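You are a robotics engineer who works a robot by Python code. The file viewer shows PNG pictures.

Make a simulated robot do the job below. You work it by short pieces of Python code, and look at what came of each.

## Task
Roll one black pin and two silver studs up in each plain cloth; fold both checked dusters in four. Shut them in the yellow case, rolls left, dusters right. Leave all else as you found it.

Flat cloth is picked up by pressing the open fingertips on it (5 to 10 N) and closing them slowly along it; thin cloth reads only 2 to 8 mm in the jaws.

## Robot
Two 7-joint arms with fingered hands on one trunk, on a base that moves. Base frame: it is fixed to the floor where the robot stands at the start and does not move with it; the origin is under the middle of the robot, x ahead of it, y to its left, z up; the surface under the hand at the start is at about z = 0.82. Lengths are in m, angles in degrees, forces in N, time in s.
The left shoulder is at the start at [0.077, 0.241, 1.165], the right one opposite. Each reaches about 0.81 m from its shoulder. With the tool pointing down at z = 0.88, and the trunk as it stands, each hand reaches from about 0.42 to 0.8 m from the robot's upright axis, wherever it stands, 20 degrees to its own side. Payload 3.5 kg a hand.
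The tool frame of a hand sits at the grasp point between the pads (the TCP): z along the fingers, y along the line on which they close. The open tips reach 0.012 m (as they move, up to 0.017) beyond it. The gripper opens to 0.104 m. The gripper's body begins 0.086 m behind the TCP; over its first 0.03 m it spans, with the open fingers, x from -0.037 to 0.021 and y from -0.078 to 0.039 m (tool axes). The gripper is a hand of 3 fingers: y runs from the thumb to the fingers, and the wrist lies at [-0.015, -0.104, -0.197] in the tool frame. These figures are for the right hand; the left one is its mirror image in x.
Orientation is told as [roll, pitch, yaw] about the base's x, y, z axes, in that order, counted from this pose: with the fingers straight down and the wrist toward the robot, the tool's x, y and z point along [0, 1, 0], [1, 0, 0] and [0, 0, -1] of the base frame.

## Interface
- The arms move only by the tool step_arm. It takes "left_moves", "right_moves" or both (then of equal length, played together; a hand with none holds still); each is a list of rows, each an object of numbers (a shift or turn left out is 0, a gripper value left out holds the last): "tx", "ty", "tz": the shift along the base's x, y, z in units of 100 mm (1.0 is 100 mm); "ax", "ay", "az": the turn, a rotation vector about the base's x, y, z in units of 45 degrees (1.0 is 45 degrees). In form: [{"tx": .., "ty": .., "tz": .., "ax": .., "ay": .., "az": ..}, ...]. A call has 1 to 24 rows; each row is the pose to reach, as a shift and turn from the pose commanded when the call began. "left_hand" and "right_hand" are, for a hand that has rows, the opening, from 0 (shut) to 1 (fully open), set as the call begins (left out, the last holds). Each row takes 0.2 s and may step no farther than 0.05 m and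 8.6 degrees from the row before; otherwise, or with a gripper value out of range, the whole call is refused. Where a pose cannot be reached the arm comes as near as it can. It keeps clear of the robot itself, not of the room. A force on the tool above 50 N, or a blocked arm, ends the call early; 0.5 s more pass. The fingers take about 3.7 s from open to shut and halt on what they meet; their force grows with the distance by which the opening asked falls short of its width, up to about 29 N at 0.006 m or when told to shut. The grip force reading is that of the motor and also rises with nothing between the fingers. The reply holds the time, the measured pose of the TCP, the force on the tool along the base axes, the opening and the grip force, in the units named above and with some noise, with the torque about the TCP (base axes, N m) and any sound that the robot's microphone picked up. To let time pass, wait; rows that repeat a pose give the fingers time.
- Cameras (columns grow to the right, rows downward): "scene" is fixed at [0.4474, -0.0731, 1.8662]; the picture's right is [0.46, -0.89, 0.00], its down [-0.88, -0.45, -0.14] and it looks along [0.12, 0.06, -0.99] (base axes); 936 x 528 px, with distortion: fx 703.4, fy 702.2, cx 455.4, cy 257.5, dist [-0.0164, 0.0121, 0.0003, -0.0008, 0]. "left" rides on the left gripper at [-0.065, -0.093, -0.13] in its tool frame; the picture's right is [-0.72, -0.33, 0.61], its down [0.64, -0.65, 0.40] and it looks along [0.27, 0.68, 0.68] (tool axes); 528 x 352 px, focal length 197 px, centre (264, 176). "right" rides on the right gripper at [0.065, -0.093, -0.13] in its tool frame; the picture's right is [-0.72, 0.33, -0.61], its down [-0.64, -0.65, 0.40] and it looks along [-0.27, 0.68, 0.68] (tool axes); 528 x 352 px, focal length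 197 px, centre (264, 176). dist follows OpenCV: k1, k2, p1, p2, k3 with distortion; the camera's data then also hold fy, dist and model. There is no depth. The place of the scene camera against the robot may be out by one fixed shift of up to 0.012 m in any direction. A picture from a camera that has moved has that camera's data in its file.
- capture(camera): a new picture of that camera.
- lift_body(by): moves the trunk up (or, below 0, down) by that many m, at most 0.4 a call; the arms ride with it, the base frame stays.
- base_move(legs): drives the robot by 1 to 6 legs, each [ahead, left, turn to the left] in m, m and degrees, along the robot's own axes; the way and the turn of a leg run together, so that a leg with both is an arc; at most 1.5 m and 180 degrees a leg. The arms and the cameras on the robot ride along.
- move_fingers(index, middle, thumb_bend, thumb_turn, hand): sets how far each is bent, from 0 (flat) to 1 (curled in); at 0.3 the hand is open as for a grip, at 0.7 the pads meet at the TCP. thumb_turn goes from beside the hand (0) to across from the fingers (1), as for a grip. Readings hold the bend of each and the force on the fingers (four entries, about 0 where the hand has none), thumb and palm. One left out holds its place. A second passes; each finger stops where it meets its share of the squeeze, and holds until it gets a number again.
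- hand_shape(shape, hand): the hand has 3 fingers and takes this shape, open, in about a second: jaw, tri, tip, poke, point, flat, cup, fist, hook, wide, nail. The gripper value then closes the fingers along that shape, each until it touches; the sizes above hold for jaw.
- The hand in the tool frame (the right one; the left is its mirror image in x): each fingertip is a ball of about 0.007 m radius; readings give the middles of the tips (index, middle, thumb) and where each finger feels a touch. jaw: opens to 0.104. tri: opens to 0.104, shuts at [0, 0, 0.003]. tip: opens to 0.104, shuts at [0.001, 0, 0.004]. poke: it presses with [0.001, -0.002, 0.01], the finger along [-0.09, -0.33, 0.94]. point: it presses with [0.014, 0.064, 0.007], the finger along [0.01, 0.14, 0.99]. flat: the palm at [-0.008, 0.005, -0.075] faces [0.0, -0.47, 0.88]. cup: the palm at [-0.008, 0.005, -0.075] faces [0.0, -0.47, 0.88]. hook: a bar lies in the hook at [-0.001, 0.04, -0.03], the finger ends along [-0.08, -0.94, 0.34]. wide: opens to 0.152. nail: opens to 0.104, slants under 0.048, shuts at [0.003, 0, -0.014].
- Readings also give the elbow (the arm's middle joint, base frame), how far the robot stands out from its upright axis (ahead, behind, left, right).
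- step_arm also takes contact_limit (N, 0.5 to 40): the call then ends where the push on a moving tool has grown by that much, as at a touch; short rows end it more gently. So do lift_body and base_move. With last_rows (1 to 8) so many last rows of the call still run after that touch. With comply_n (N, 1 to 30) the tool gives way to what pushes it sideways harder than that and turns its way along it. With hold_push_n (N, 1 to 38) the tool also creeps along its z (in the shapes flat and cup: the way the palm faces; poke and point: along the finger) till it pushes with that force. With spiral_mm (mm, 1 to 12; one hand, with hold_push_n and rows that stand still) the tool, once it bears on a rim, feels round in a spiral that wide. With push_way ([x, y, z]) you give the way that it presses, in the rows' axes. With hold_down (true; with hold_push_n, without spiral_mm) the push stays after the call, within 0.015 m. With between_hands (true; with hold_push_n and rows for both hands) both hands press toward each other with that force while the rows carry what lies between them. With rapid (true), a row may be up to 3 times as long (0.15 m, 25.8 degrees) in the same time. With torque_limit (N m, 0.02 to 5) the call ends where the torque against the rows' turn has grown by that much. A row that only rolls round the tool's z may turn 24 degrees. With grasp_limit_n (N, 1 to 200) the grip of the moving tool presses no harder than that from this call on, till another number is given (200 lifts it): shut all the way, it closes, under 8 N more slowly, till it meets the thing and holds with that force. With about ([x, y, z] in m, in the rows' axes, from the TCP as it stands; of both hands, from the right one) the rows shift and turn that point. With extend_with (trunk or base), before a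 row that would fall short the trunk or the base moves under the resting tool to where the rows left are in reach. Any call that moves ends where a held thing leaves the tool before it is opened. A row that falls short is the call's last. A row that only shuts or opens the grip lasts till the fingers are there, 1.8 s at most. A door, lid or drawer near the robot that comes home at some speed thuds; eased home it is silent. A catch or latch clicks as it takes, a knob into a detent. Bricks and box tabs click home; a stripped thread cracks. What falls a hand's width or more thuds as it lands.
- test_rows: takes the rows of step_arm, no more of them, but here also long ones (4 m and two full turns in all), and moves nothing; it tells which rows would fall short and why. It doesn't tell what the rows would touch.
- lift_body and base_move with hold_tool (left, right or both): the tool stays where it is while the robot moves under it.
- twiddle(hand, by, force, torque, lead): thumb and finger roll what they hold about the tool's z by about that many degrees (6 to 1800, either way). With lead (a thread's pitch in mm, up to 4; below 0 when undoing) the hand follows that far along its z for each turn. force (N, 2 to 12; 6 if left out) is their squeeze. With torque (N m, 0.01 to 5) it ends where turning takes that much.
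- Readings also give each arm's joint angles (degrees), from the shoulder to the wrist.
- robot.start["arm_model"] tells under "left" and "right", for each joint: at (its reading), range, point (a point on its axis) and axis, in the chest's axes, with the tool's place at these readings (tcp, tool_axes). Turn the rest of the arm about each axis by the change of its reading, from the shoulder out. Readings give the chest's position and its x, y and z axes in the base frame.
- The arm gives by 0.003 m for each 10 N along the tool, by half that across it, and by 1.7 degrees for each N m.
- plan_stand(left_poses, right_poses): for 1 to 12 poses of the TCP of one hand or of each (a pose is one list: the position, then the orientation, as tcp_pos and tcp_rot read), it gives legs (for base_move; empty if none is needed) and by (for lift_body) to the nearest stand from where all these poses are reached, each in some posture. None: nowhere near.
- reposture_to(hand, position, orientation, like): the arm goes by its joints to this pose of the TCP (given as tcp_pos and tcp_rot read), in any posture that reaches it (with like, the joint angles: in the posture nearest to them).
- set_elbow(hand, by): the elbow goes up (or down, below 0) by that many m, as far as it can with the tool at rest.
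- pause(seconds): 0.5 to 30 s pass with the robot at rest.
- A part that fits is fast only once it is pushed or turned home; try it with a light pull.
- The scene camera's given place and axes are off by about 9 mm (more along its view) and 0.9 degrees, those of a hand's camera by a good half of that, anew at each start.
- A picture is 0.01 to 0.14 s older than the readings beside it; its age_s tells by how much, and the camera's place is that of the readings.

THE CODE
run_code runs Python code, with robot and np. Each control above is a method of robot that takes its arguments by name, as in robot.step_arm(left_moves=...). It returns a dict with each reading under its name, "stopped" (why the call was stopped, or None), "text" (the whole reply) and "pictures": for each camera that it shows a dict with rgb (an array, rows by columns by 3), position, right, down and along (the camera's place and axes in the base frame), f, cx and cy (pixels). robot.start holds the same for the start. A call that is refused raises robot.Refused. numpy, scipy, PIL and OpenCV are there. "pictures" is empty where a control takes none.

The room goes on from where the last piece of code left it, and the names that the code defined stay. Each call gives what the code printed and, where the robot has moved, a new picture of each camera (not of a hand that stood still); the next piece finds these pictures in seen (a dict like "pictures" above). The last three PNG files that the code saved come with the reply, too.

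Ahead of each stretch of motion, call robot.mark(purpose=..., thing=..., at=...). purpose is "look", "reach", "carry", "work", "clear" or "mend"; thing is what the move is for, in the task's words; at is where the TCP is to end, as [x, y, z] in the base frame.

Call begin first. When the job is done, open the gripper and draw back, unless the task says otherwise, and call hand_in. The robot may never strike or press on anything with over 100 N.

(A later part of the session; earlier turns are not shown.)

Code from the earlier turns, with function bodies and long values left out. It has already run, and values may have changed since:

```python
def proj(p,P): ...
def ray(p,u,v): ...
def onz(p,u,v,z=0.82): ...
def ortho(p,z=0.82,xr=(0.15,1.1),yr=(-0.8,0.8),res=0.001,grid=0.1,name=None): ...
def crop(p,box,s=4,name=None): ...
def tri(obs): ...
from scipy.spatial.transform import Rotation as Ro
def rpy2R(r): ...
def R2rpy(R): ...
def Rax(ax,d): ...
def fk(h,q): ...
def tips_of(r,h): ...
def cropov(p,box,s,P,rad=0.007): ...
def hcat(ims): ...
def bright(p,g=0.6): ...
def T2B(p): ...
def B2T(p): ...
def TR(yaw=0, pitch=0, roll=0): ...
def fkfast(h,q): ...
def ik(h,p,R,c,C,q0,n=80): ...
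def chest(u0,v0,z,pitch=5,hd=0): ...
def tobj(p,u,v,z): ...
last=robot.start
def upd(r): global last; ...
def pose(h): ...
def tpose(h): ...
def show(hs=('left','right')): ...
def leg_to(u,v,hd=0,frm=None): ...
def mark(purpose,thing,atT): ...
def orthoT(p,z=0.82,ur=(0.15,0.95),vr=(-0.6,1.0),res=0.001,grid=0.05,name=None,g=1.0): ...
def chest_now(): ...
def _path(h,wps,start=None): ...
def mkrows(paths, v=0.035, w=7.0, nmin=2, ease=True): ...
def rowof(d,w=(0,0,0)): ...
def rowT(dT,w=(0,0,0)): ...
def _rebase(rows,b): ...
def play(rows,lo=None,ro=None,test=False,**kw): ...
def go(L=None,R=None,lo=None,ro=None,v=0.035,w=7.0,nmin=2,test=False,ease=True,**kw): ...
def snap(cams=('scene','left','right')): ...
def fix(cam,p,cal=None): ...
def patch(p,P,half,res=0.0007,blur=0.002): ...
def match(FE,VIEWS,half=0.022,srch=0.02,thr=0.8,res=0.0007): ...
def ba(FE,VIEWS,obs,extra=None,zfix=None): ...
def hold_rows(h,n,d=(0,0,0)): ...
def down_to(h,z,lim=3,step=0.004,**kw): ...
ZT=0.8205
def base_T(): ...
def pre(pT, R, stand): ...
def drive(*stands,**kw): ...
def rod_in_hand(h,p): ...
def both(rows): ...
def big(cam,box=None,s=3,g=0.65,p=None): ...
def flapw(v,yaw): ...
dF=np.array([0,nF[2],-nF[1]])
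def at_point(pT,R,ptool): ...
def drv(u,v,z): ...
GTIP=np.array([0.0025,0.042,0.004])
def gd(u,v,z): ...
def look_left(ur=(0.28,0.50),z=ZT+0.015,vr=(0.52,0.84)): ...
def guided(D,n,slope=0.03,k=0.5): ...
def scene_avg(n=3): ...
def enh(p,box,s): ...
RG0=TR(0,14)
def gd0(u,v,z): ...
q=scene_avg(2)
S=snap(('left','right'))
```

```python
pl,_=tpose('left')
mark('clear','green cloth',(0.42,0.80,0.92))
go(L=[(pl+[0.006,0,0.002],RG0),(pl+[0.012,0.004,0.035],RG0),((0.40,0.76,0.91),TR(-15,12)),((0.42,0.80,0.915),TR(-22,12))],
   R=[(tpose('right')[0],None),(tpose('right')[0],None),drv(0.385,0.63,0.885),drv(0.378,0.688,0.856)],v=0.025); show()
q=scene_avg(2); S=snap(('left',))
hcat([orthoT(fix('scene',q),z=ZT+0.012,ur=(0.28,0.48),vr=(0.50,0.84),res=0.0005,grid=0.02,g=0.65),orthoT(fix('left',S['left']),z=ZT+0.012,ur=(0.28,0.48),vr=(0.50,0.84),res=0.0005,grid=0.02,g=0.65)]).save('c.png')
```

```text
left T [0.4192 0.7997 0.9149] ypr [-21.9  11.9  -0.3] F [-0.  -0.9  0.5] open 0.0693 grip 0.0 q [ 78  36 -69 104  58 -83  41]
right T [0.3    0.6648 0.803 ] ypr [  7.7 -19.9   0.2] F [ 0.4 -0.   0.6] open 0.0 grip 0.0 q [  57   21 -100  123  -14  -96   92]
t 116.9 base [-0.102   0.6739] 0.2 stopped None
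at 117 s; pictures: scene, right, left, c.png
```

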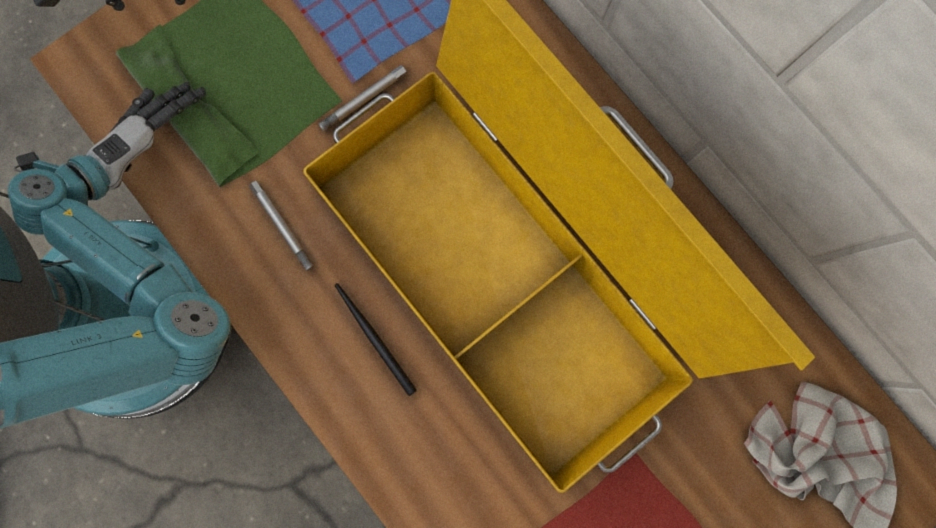

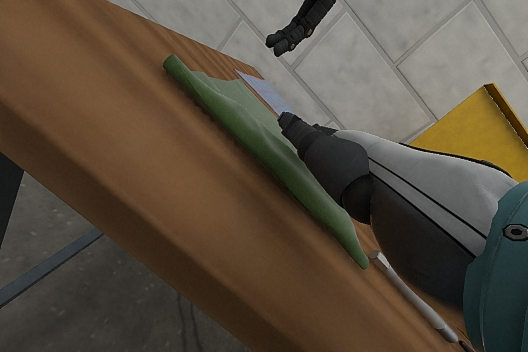

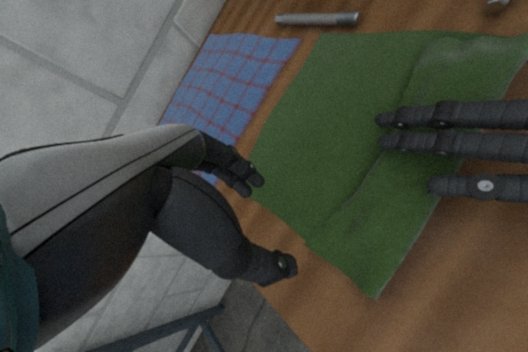

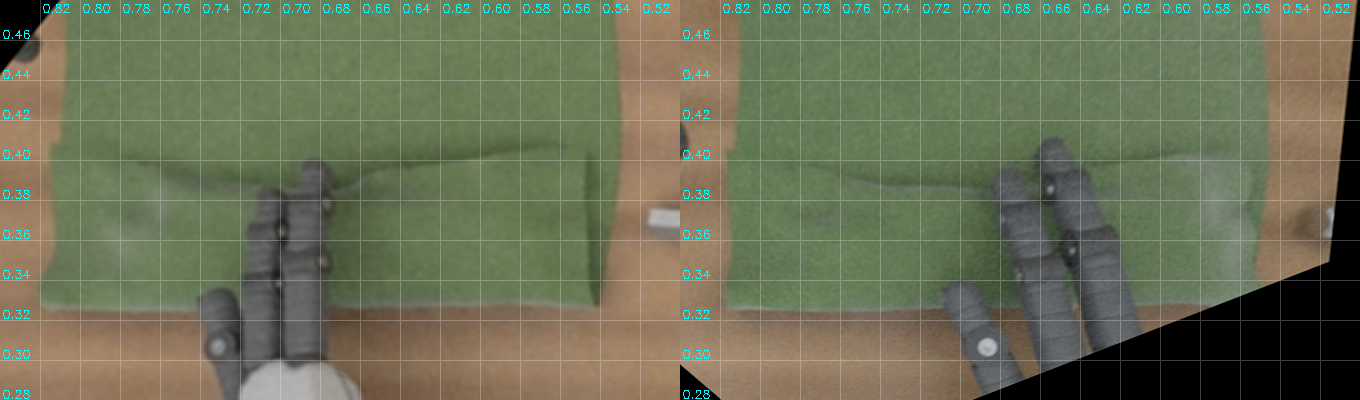

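```python
def stroke(D,dz0,F=6,slope=0.07,n=12,h='right'):
    rows=[rowT((0,0,-dz0*x)) for x in (0.4,0.8,1,1)]+[rowT((d,0,-dz0-d*slope)) for d in np.linspace(D/n,D,n)]
    return play({h:rows},hold_push_n=F)
def view2(ur=(0.28,0.58),vr=(0.50,0.84),z=0.012,cams=('scene','left')):
    ims=[]
    for cam in cams:
        p=scene_avg(2) if cam=='scene' else snap((cam,))[cam]
        ims.append(orthoT(fix(cam,p),z=ZT+z,ur=ur,vr=vr,res=0.0005,grid=0.02,g=0.65))
    hcat(ims).save('c.png')
mark('work','green cloth: roll',tpose('right')[0]+[0.06,0,-0.02])
stroke(0.06,0.012); show(['right']); print(B2T(tips_of(last,'right')),B2T(last['right_wrist_torque']))
view2()
```

```text
right T [0.3585 0.6655 0.7777] ypr [  7.8 -20.6   0.6] F [-0.   0.5  8.4] open 0.0 grip 0.0 q [ 58  22 -97 111 -12 -83  92]
t 120.7 base [-0.1019  0.674 ] 0.2 stopped None
[[0.4369 0.6883 0.8351]
 [0.4513 0.6677 0.8325]
 [0.3879 0.7122 0.8419]] [ 0.232  -0.1056  0.01  ]
at 122 s; pictures: scene, right, c.png
```

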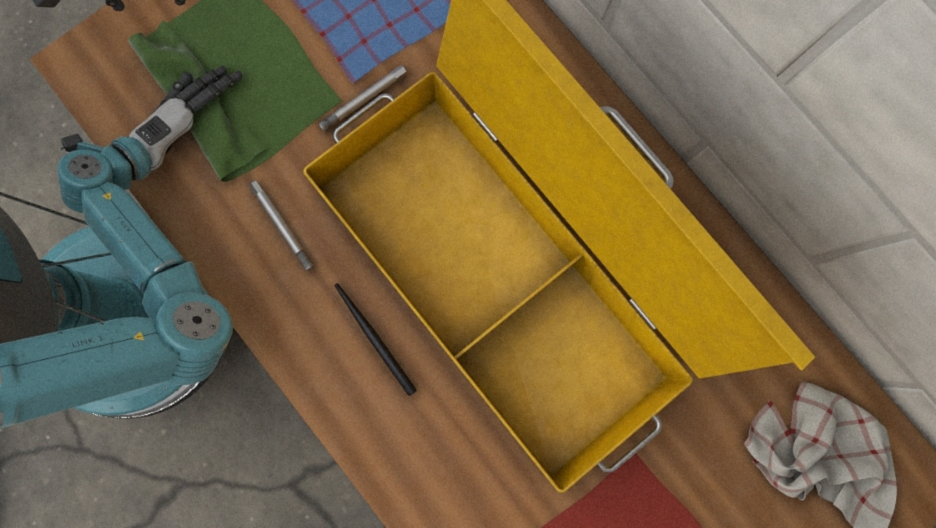

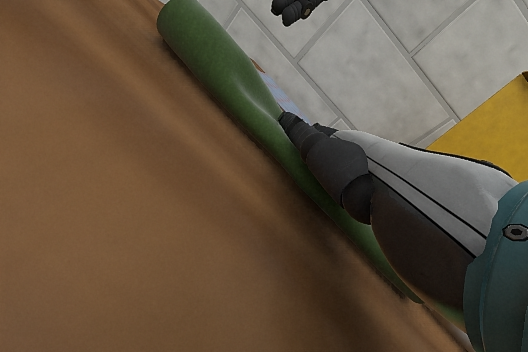

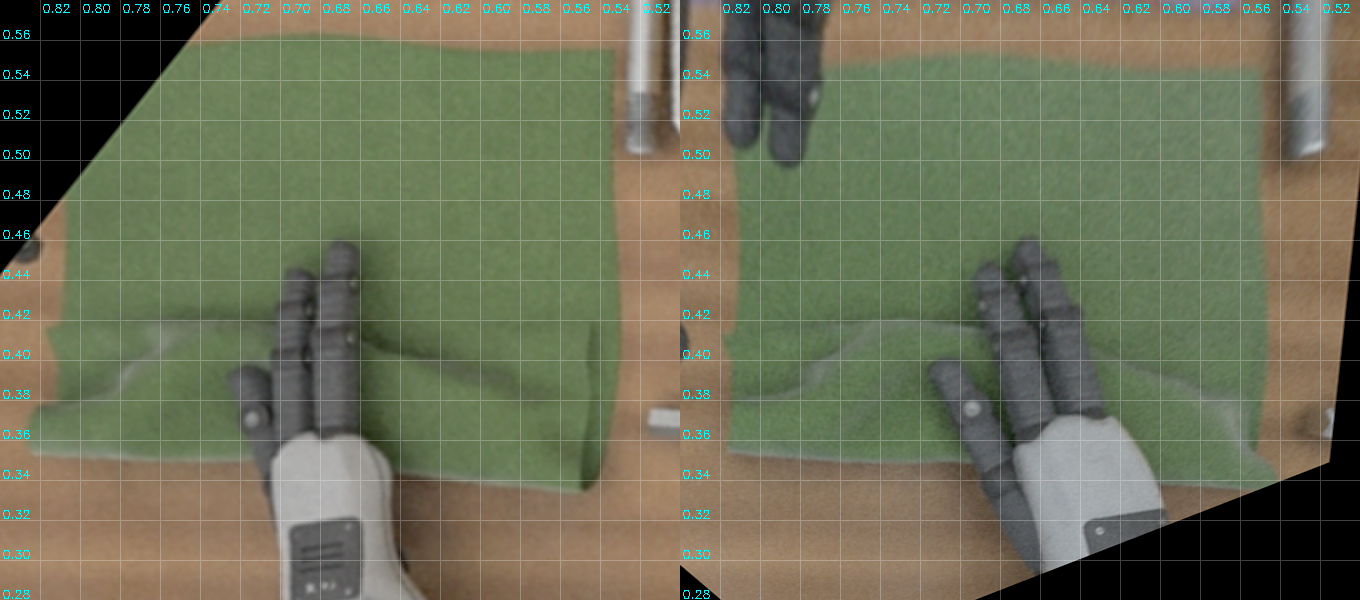

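```python
def flatR(yaw,pitch,roll,h='right'):
    # roll>0 lifts the thumb side; about the finger direction
    R=TR(yaw,pitch); ax=R@dF; return Ro.from_rotvec(ax*np.radians(roll)*(1 if h=='right' else -1)).as_matrix()@R
MID=np.array([-0.010,0.106,-0.0196])
RD=flatR(8,-23,14)
for nm,pt in dict(idx=[0.0122,0.0954,-0.0241],thumb=[0.046,0.054,-0.047],palm=[-0.028,0.005,-0.075],cam=[0.065,-0.093,-0.13],wrist=[-0.015,-0.104,-0.197]).items(): print(nm,B2T(RD@(np.array(pt)-MID)))
def drm(u,v,z,R=None): return at_point((u,v,z),RD if R is None else R,MID)
p,_=tpose('right'); Rn=pose('right')[1]; pl,_=tpose('left')
mark('mend','green cloth: draw the rods together',gd0(0.388,0.69,0.8305)[0])
Rw=[(p+[0,0,0.018],Rn),drm(0.42,0.58,0.885),drm(0.41,0.55,0.89),drm(0.41,0.55,0.89)]
Lw=[(pl,None),gd0(0.45,0.73,0.875),gd0(0.437,0.69,0.85),gd0(0.434,0.69,0.8305)]
t=go(L=Lw,R=Rw,test=True)
if 'every row' in t:
    go(L=Lw,R=Rw,v=0.025)
    play({'left':[rowT((-d,0,0)) for d in np.linspace(0.005,0.052,11)]},contact_limit=7); show(); print(B2T(tips_of(last,'left')))
    view2()
```

```text
idx [-0.014   0.02    0.0054]
thumb [-0.0644  0.0459  0.0184]
palm [-0.1114 -0.0336  0.0072]
cam [-0.2325  0.0399  0.0418]
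wrist [-0.2577 -0.0552  0.0783]
8 rows: every row is in reach
left fingertips at the last pose, as now bent (base frame): [[0.671, 0.449, 0.831], [0.678, 0.465, 0.831], [0.6, 0.487, 0.852]]
right fingertips at the last pose, as now bent (base frame): [[0.592, 0.362, 0.891], [0.597, 0.339, 0.884], [0.557, 0.4, 0.903]]
left T [0.3431 0.6876 0.8452] ypr [-0.2 14.1  0.1] F [2.3 0.2 1.7] open 0.0691 grip 0.0 q [ 70  17 -78 107  41 -97  81]
right T [0.3172 0.5624 0.8307] ypr [  1.2 -21.6  14.5] F [0.7 0.4 0.8] open 0.0 grip 0.0 q [ 55  51 -95 136 -18 -74 103]
t 126.6 base [-0.1019  0.674 ] 0.2 stopped None
[[0.3839 0.6822 0.831 ]
 [0.3823 0.6986 0.8317]
 [0.3014 0.6875 0.853 ]]
at 127 s; pictures: scene, right, left, c.png
```

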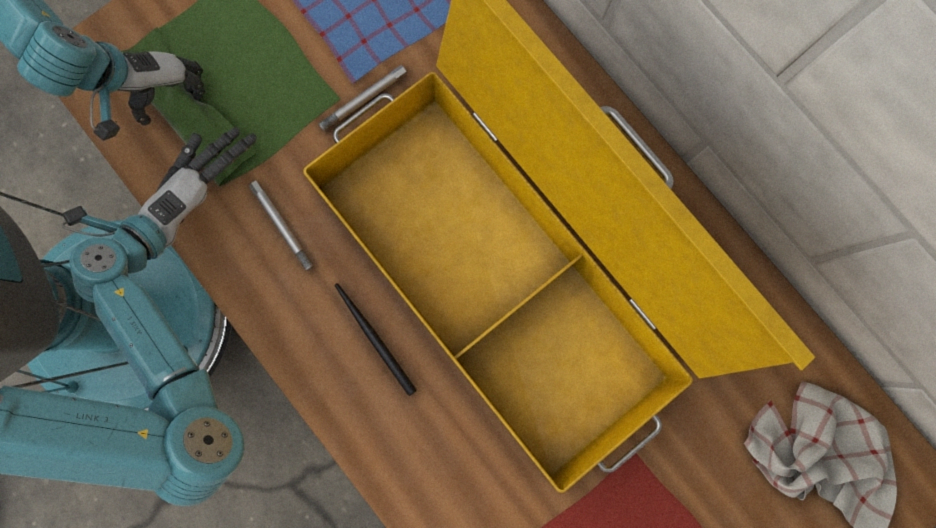

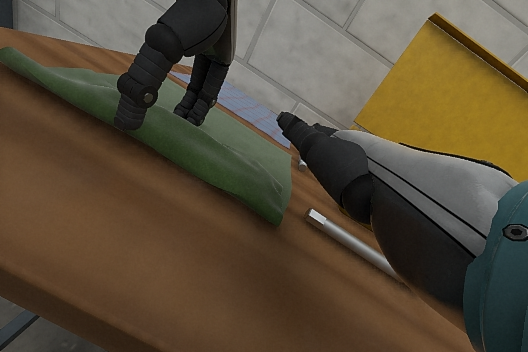

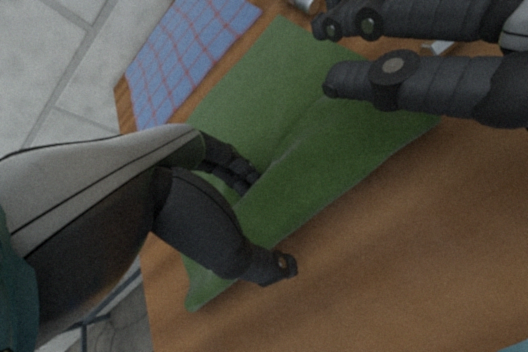

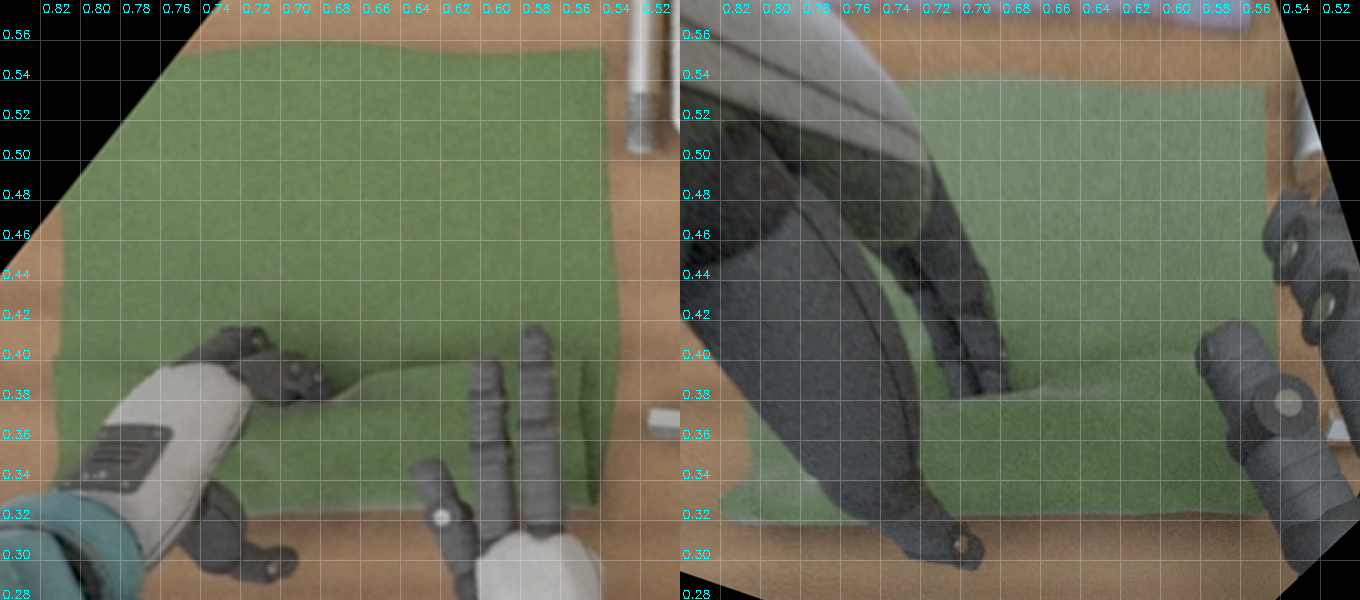

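```python
pl,_=tpose('left')
mark('work','green cloth: roll',drm(0.41,0.675,0.843)[0])
go(L=[(pl+[0.006,0,0.002],RG0),(pl+[0.012,0.004,0.035],RG0),((0.40,0.76,0.91),TR(-15,12)),((0.42,0.80,0.915),TR(-22,12))],
   R=[(tpose('right')[0],None),(tpose('right')[0],None),drm(0.385,0.62,0.885),drm(0.378,0.675,0.852)],v=0.025)
p,_=tpose('right'); down_to('right',p[2]-0.016,lim=4,step=0.003); show(['right']); print(B2T(tips_of(last,'right')))
rows=[rowT((0,0,-0.001))]*3+[rowT((d,0,-0.001-d*0.09)) for d in np.linspace(0.004,0.032,8)]
play({'right':rows},hold_push_n=6); show(['right']); print(B2T(tips_of(last,'right')),B2T(last['right_wrist_torque']))
view2()
```

```text
STOPPED: stopped in row 6 (right hand): the force on the tool changed by as much as was asked; the commanded pose now lies on the row's line, as far along as the tool got
right T [0.2872 0.6885 0.7841] ypr [  1.2 -22.6  14.9] F [2.1 0.  5.3] open 0.0 grip 0.1 q [ 47  23 -98 120 -26 -86 103]
t 131.3 base [-0.1019  0.674 ] 0.2 stopped stopped in row 6 (right hand): the force on the tool changed by as much as was asked; the commanded pose now lies on the row's line, as far along as the tool got
[[0.3649 0.6954 0.8463]
 [0.3799 0.6744 0.8415]
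 [0.3172 0.7166 0.8565]]
right T [0.318  0.6878 0.7819] ypr [  1.1 -23.1  14.9] F [ 0.2 -0.2  7.8] open 0.0 grip 0.1 q [ 49  23 -96 116 -24 -81 102]
t 134.3 base [-0.1019  0.674 ] 0.2 stopped None
[[0.3952 0.6946 0.8448]
 [0.4107 0.6733 0.839 ]
 [0.3474 0.7158 0.8546]] [-0.1684 -0.4125 -0.03  ]
at 136 s; pictures: scene, right, left, c.png
```

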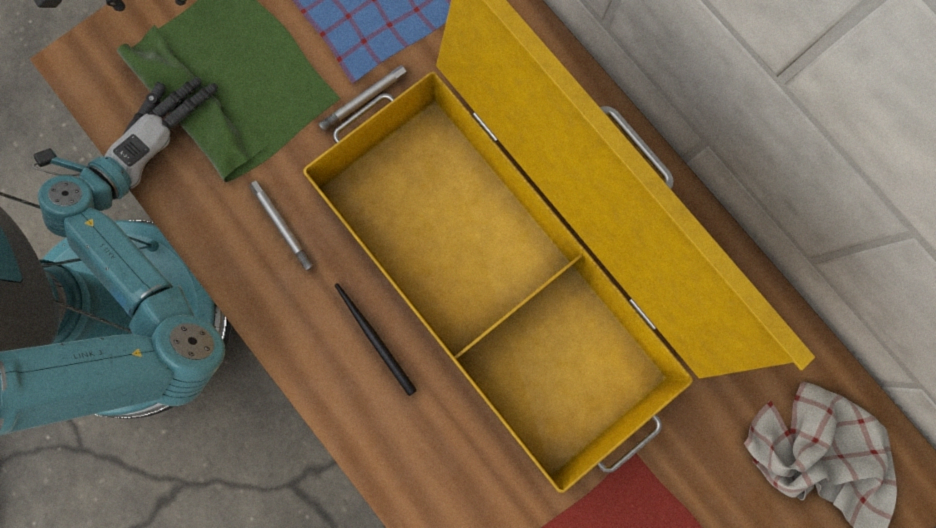

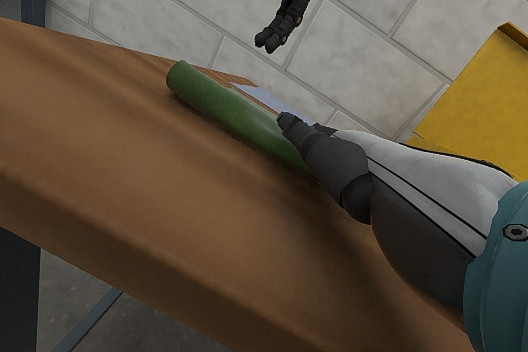

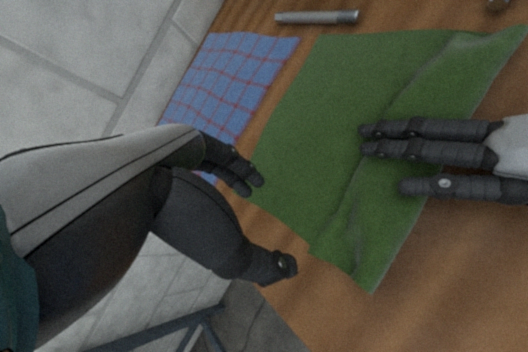

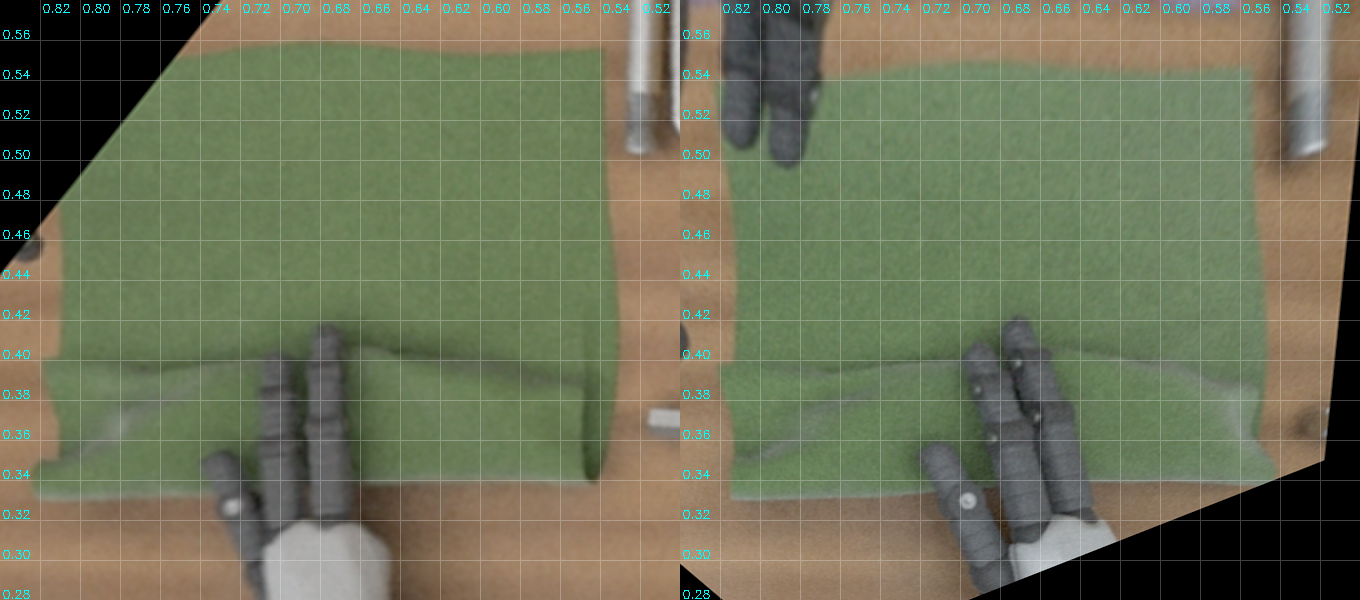

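```python
mark('mend','green cloth: ease the bundle back',tpose('right')[0]+[-0.025,0,0.002])
play({'right':[rowT((-d,0,d*0.07)) for d in np.linspace(0.005,0.026,6)]})
p,_=tpose('right'); Rn=pose('right')[1]
mark('reach','far edge of the green cloth',(0.526,0.59,0.833))
go(R=[(p+[0,0,0.02],Rn),((0.42,0.60,0.885),TR(4,-8)),((0.50,0.592,0.90),TR(5,0))],L=[(tpose('left')[0],None),((0.46,0.785,0.905),TR(-12,6)),((0.50,0.772,0.90),TR(-5,0))],lo=0.036,v=0.03)
r=upd(robot.hand_shape(shape='jaw',hand='right')); show()
S=snap(('left','right'))
hcat([orthoT(fix(c_,S[c_]),z=ZT+0.001,ur=(0.3,0.62),vr=(0.50,0.86),res=0.0005,grid=0.02,g=0.65) for c_ in S]).save('c.png')
```

```text
left T [0.5    0.7719 0.9   ] ypr [-5.  -0.1 -0.1] F [-0.1 -1.   1.4] open 0.0345 grip 0.1 q [ 76  26 -71  93  39 -78  57]
right T [0.4986 0.5922 0.8977] ypr [4.6 0.3 0.2] F [ 0.3  0.1 -0.4] open 0.0967 grip 0.1 q [ 76  24 -71  91  38 -79  58]
t 141.2 base [-0.1019  0.674 ] 0.2 stopped None
at 141 s; pictures: scene, right, left, c.png
```

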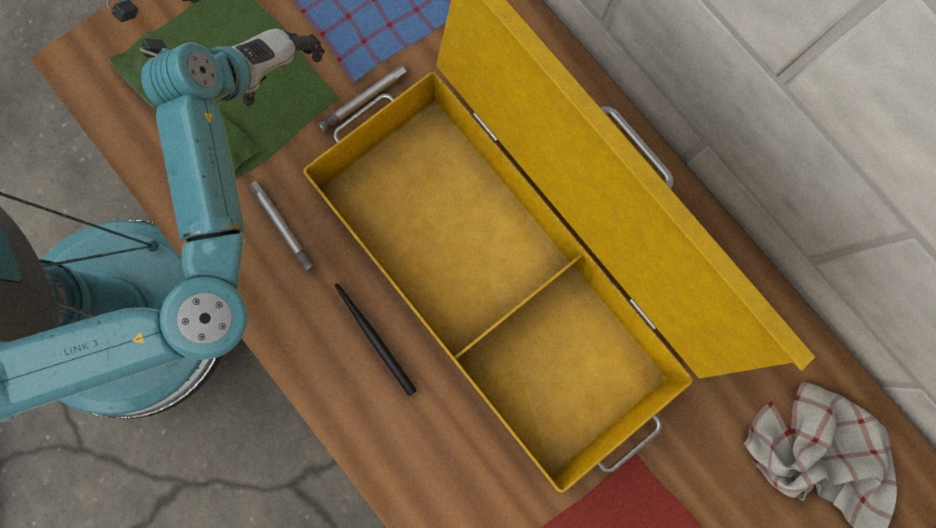

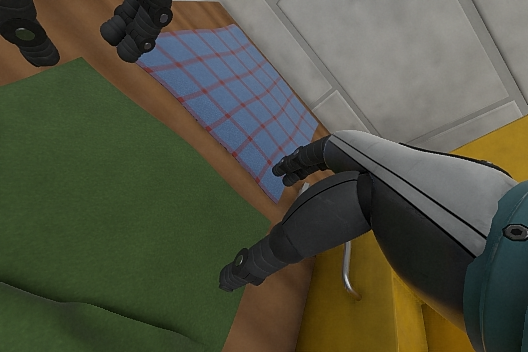

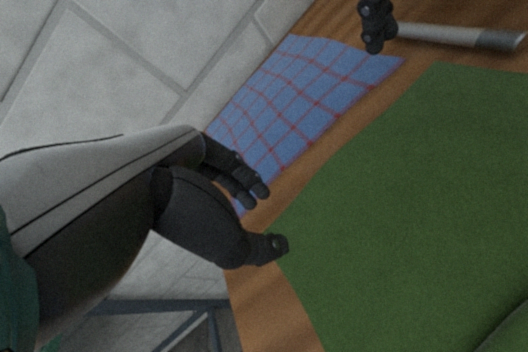

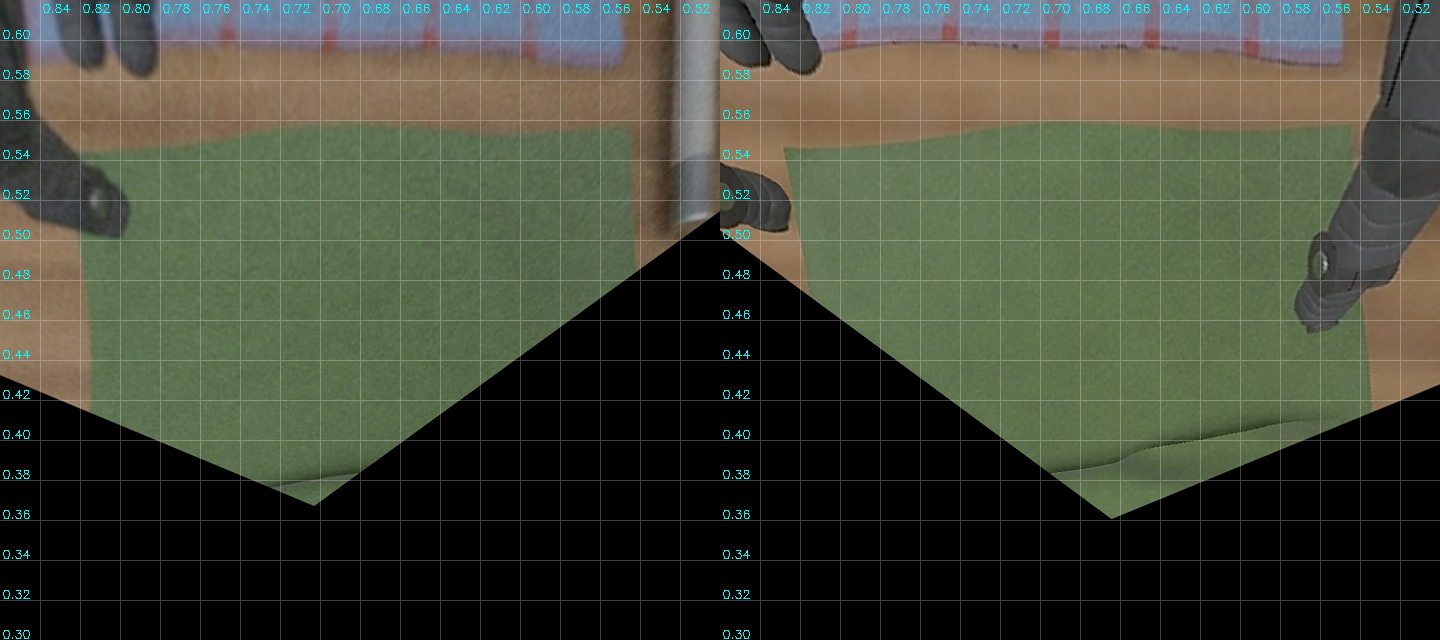

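```python
def pinch(hs,shift,F=7,limit=20,n=6):
    # hs: hands standing ~3 mm over the cloth; shift: dict hand -> table-frame shift while closing
    play({h:[rowT((0,0,-d)) for d in (0.002,0.004,0.0045,0.0045,0.0045,0.0045,0.0045)] for h in hs},hold_push_n=F); show(hs)
    fr=list(np.arange(1,n+1)/n)+[1,1,1]
    kw={('lo' if h=='left' else 'ro'):0 for h in hs}
    r=play({h:[rowT(np.array(shift[h])*x) for x in fr] for h in hs},hold_push_n=F,grasp_limit_n=limit,**kw); show(hs)
    if r['stopped'] and max(last[h+'_opening'] for h in hs)>0.009:
        play({h:[rowT((0,0,0))]*3 for h in hs},hold_push_n=F,grasp_limit_n=limit,**kw); show(hs)
mark('reach','far edge of the green cloth',(0.524,0.595,0.833))
go(L=[((0.518,0.775,0.865),TR(-5,-1)),((0.518,0.775,0.8365),TR(-5,-1.5))],R=[((0.525,0.595,0.865),TR(5,-1)),((0.525,0.595,0.836),TR(5,-1.5))],lo=0.032,ro=0.032,nmin=13); show()
mark('work','green cloth: pinch the far edge',(0.511,0.595,0.833))
pinch(('left','right'),{'left':(-0.013,0,0),'right':(-0.013,0,0)})
pl,_=tpose('left'); pr,_=tpose('right')
go(L=[(pl+[-0.015,0,0.035],TR(-5,0))],R=[(pr+[-0.015,0,0.035],TR(5,0))],v=0.015); show()
```

```text
left T [0.5183 0.7749 0.8364] ypr [-5.  -1.4  0.1] F [-0.5 -0.8  1.3] open 0.0333 grip 0.0 q [ 70  24 -73  84  33 -68  56]
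right T [0.5254 0.5949 0.8362] ypr [ 5.1 -1.4 -0.2] F [ 0.  -0.1  0.5] open 0.0325 grip 0.0 q [ 72  21 -75  80  33 -67  57]
t 144.5 base [-0.102   0.6739] 0.2 stopped None
left T [0.5185 0.7746 0.833 ] ypr [-5.1 -1.3  0. ] F [ 0.6 -0.6  6.1] open 0.0309 grip 0.0 q [ 70  24 -73  83  32 -68  56]
right T [0.5256 0.595  0.8326] ypr [ 5.  -1.3 -0.1] F [-0.2 -0.4  6.5] open 0.0326 grip 0.0 q [ 72  20 -75  79  33 -67  57]
t 146.3 base [-0.1019  0.674 ] 0.2 stopped None
left T [0.5039 0.7737 0.8324] ypr [-5.1 -1.5 -0. ] F [-1.7 -1.1  7.1] open 0.0 grip 19.5 q [ 69  25 -73  88  31 -69  58]
right T [0.5117 0.5954 0.833 ] ypr [ 5.1 -1.5 -0.1] F [-1.1 -0.   8.2] open 0.0 grip 19.7 q [ 71  22 -75  84  32 -69  59]
t 148.6 base [-0.102   0.6739] 0.2 stopped None
left T [0.4907 0.7752 0.8639] ypr [-5.   0.   0.4] F [ 0.6 -0.2  0.7] open 0.0 grip 3.1 q [ 71  27 -71  93  34 -76  58]
right T [0.4972 0.5948 0.8637] ypr [ 5.1 -0.1 -0.1] F [ 0.   0.9 -0.4] open 0.0 grip 20.0 q [ 73  24 -73  90  35 -75  59]
t 150.2 base [-0.1019  0.674 ] 0.2 stopped None
at 151 s; pictures: scene, right, left
```

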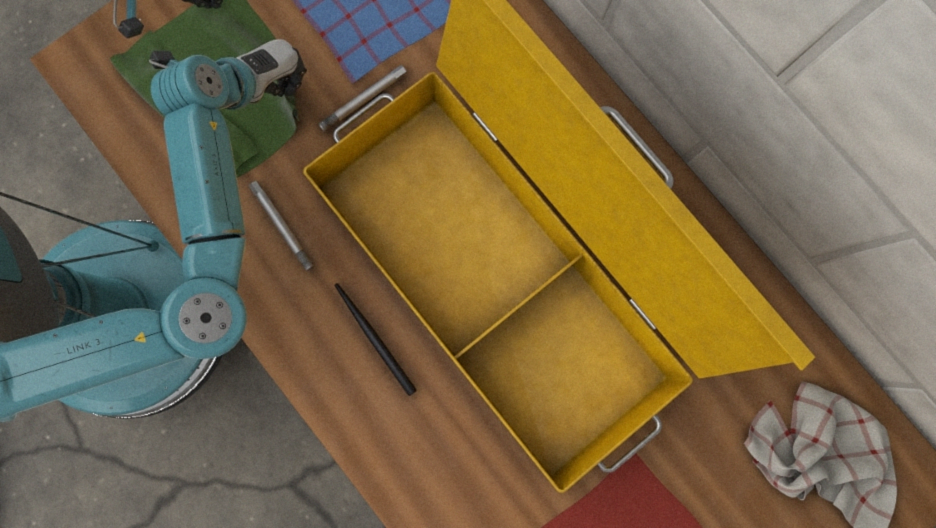

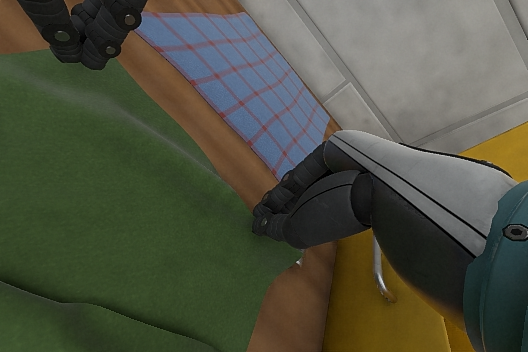

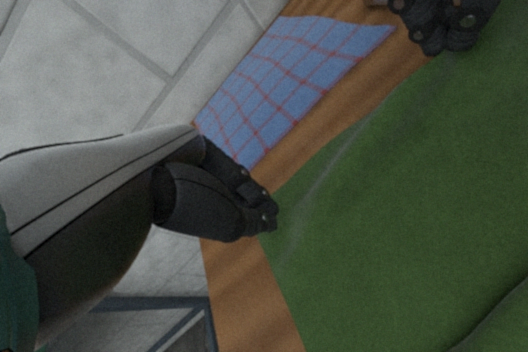

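```python
hcat([orthoT(fix(c_,seen[c_]),z=ZT+0.002,ur=(0.36,0.62),vr=(0.50,0.86),res=0.0005,grid=0.02,g=0.65) for c_ in ('left','right')]).save('c.png')
big('right',(0,0,340,300),4).save('a.png'); print(last['left_fingertips'],last['right_fingertips'])
```

```text
[[-0.0061, 0.0037, 0.0034], [0.0117, 0.0018, 0.0039], [0.0007, -0.0048, 0.0025]] [[0.004, 0.0013, 0.0038], [-0.0101, 0.0004, 0.0039], [-0.0004, -0.0089, 0.0032]]
at 151 s; pictures: c.png, a.png
```

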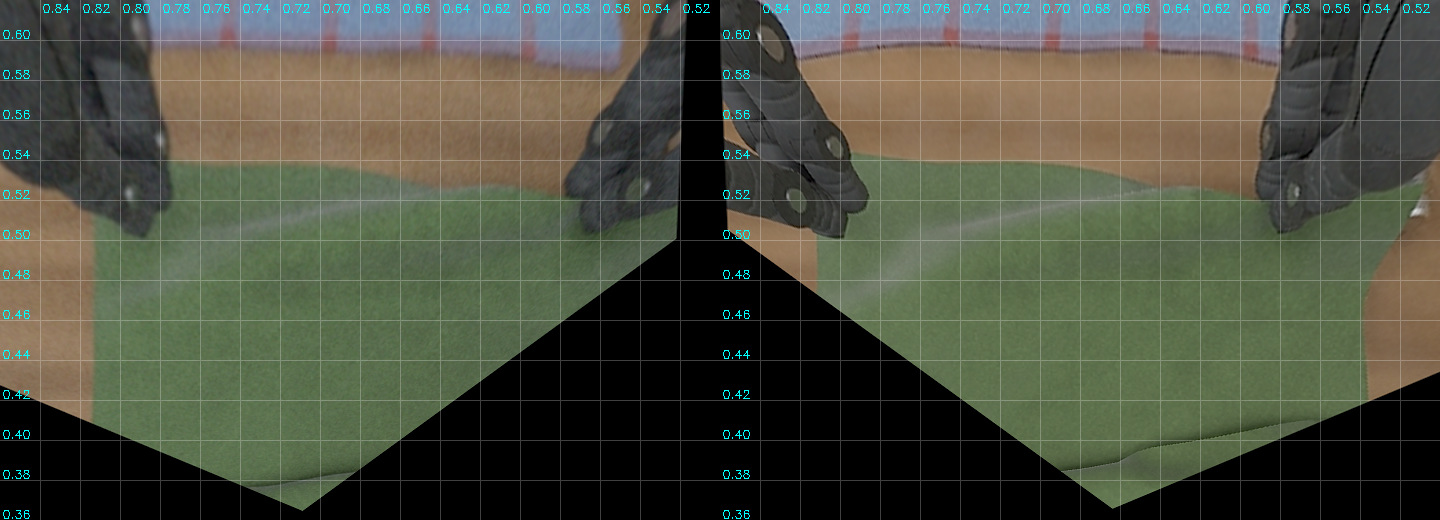

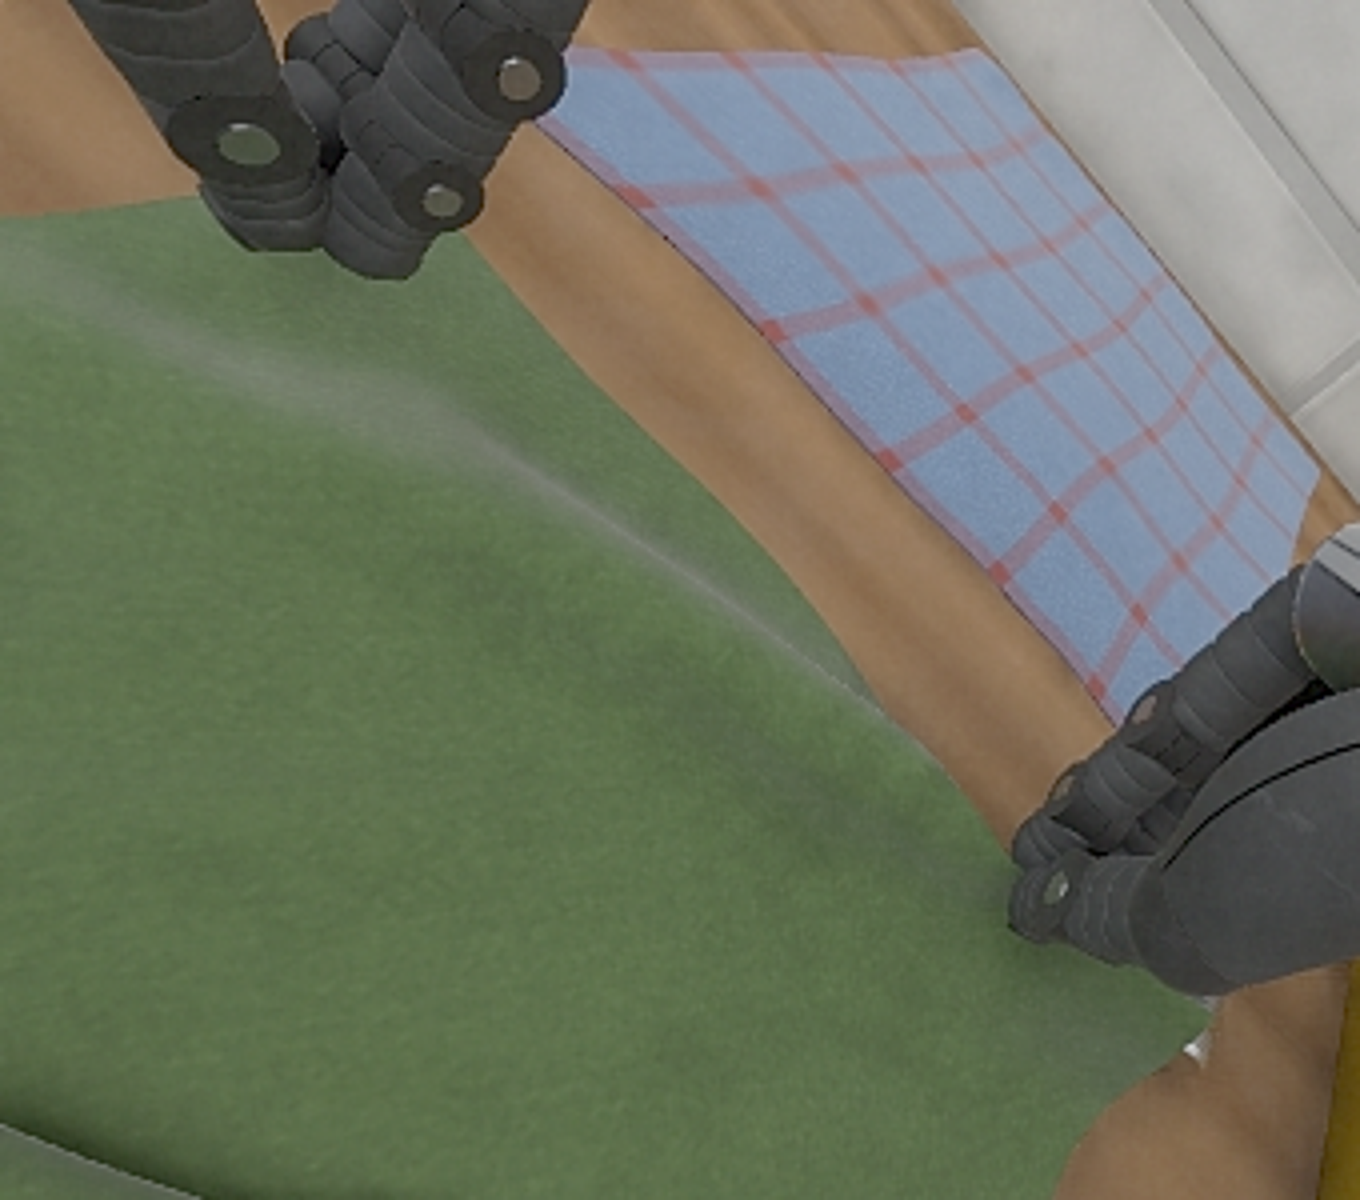

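```python
mark('mend','far edge of the green cloth',(0.505,0.775,0.833))
go(L=[((0.503,0.776,0.862),TR(-5,0)),((0.505,0.777,0.8365),TR(-5,0.3))],lo=0.038,nmin=8); show(['left'])
pinch(('left',),{'left':(-0.008,0,0)},F=8)
print(last['left_fingertips'])
pl,_=tpose('left')
go(L=[((0.488,0.775,0.864),TR(-5,0))],v=0.015); show(['left'])
```

```text
left T [0.5041 0.7768 0.8365] ypr [-5.   0.3  0. ] F [0. 0. 1.] open 0.0373 grip 0.0 q [ 69  25 -71  87  33 -71  56]
t 153.2 base [-0.1019  0.674 ] 0.2 stopped None
left T [0.5052 0.7769 0.8327] ypr [-5.  -0.2 -0.1] F [-0.3  0.3  8.5] open 0.036 grip 0.0 q [ 69  25 -71  87  32 -70  56]
t 154.8 base [-0.1019  0.674 ] 0.2 stopped None
left T [0.4966 0.7751 0.8329] ypr [-5.1  0.4 -0.3] F [-1.8 -0.3  8.3] open 0.0 grip 19.7 q [ 68  26 -71  88  32 -71  57]
t 156.9 base [-0.102   0.6739] 0.2 stopped None
[[-0.0053, 0.0029, 0.0041], [0.0118, 0.0027, 0.0023], [0.0015, -0.0084, 0.0048]]
left T [0.4879 0.7771 0.8601] ypr [-5.   0.1  0.2] F [-0.2 -0.6  0.8] open 0.0 grip 20.1 q [ 70  27 -70  94  34 -76  57]
t 158.5 base [-0.1019  0.674 ] 0.2 stopped None
at 159 s; pictures: scene, left
```

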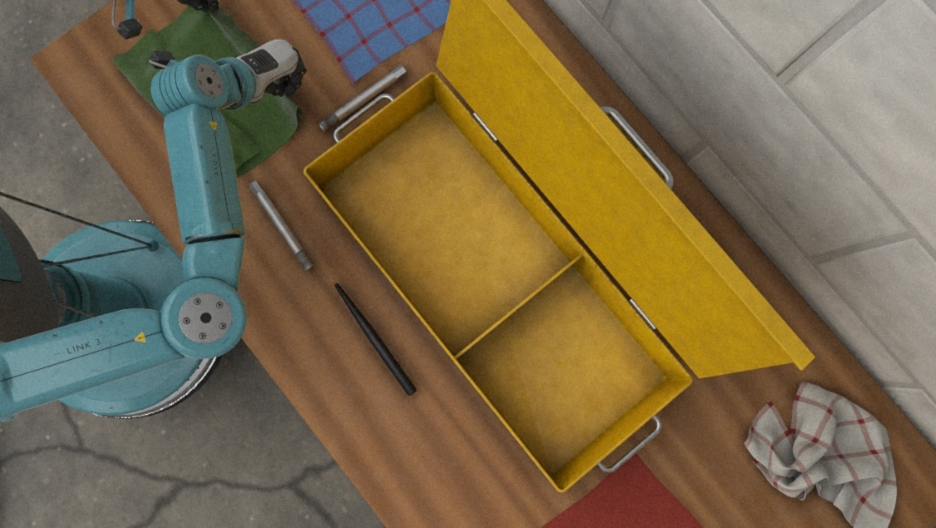

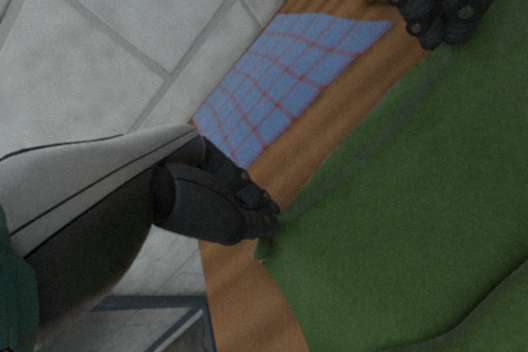

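```python
def arcw(v,yaw,du=0): return [((0.45+du,v,0.893),TR(yaw,2)),((0.39+du,v,0.903),TR(yaw,5)),((0.33+du,v,0.89),TR(yaw,8)),((0.287+du,v,0.866),TR(yaw,10)),((0.270+du,v,0.850),TR(yaw,10))]
mark('work','green cloth: fold the far part back over the bundle',(0.27,0.59,0.85))
t=go(L=arcw(0.776,-6),R=arcw(0.591,6),v=0.02,test=True)
if 'every row' in t:
    go(L=arcw(0.776,-6),R=arcw(0.591,6),v=0.02); show()
    S=snap(('left','right'))
    hcat([orthoT(fix(c_,S[c_]),z=ZT+0.012,ur=(0.2,0.46),vr=(0.50,0.86),res=0.0005,grid=0.02,g=0.65) for c_ in S]).save('c.png')
```

```text
15 rows: every row is in reach
left fingertips at the last pose, as now bent (base frame): [[0.556, 0.595, 0.846], [0.564, 0.612, 0.847], [0.551, 0.606, 0.848]]
right fingertips at the last pose, as now bent (base frame): [[0.488, 0.437, 0.846], [0.481, 0.423, 0.846], [0.476, 0.435, 0.849]]
left T [0.2699 0.7756 0.8504] ypr [-5.7 10.  -0.2] F [ 0.6 -1.5  1.1] open 0.0 grip 20.3 q [  60   36  -75  135   33 -100   79]
right T [0.2703 0.5907 0.8503] ypr [ 5.8 10.2 -0.1] F [1.  1.  0.4] open 0.0 grip 20.0 q [  63   33  -78  133   34 -101   82]
t 162.0 base [-0.1019  0.674 ] 0.2 stopped None
at 162 s; pictures: scene, right, left, c.png
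```

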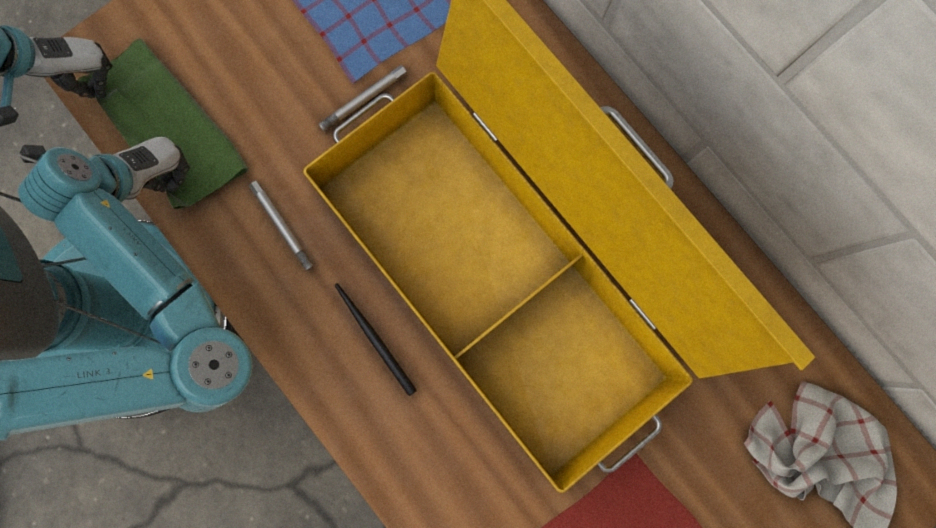

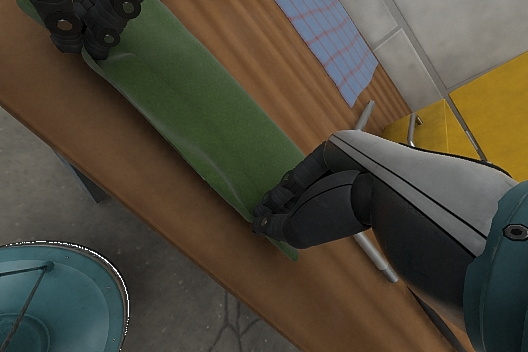

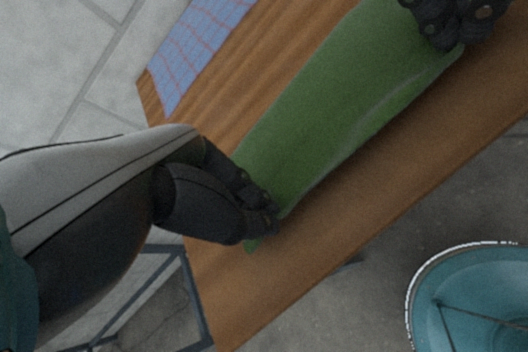

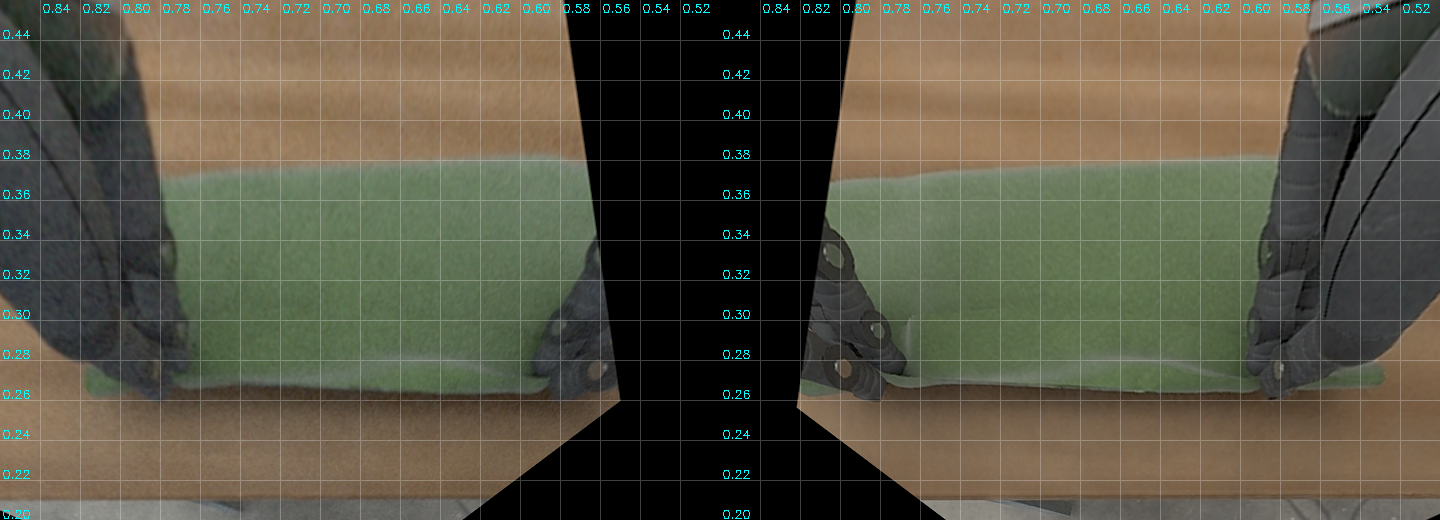

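```python
mark('clear','green cloth',(0.27,0.59,0.89))
rows=[rowT(d) for d in [(-0.002,0,-0.004),(-0.005,0,-0.006),(-0.008,0,-0.005),(-0.011,0,-0.002),(-0.014,0,0.005),(-0.016,0,0.018),(-0.012,0,0.034)]]
play(both(rows),lo=0.026,ro=0.026)
go(L=[((0.31,0.80,0.91),TR(-15,12)),((0.42,0.81,0.92),TR(-22,12))],R=[((0.28,0.595,0.895),TR(6,4)),((0.30,0.61,0.885),TR(6,-2))],lo=0.06)
r=upd(robot.hand_shape(shape='flat',hand='right')); show()
view2(ur=(0.2,0.48))
```

```text
left T [0.4199 0.8103 0.9208] ypr [-22.   12.1   0.3] F [-0.1  0.3  0.6] open 0.0584 grip 0.1 q [ 76  36 -65 105  58 -85  39]
right T [0.3005 0.6097 0.8847] ypr [ 6.  -1.9  0. ] F [-0.2 -0.3  0.2] open 0.096 grip 0.1 q [  68   30  -82  135   26 -103   85]
t 166.6 base [-0.1019  0.674 ] 0.2 stopped None
at 167 s; pictures: scene, right, left, c.png
```

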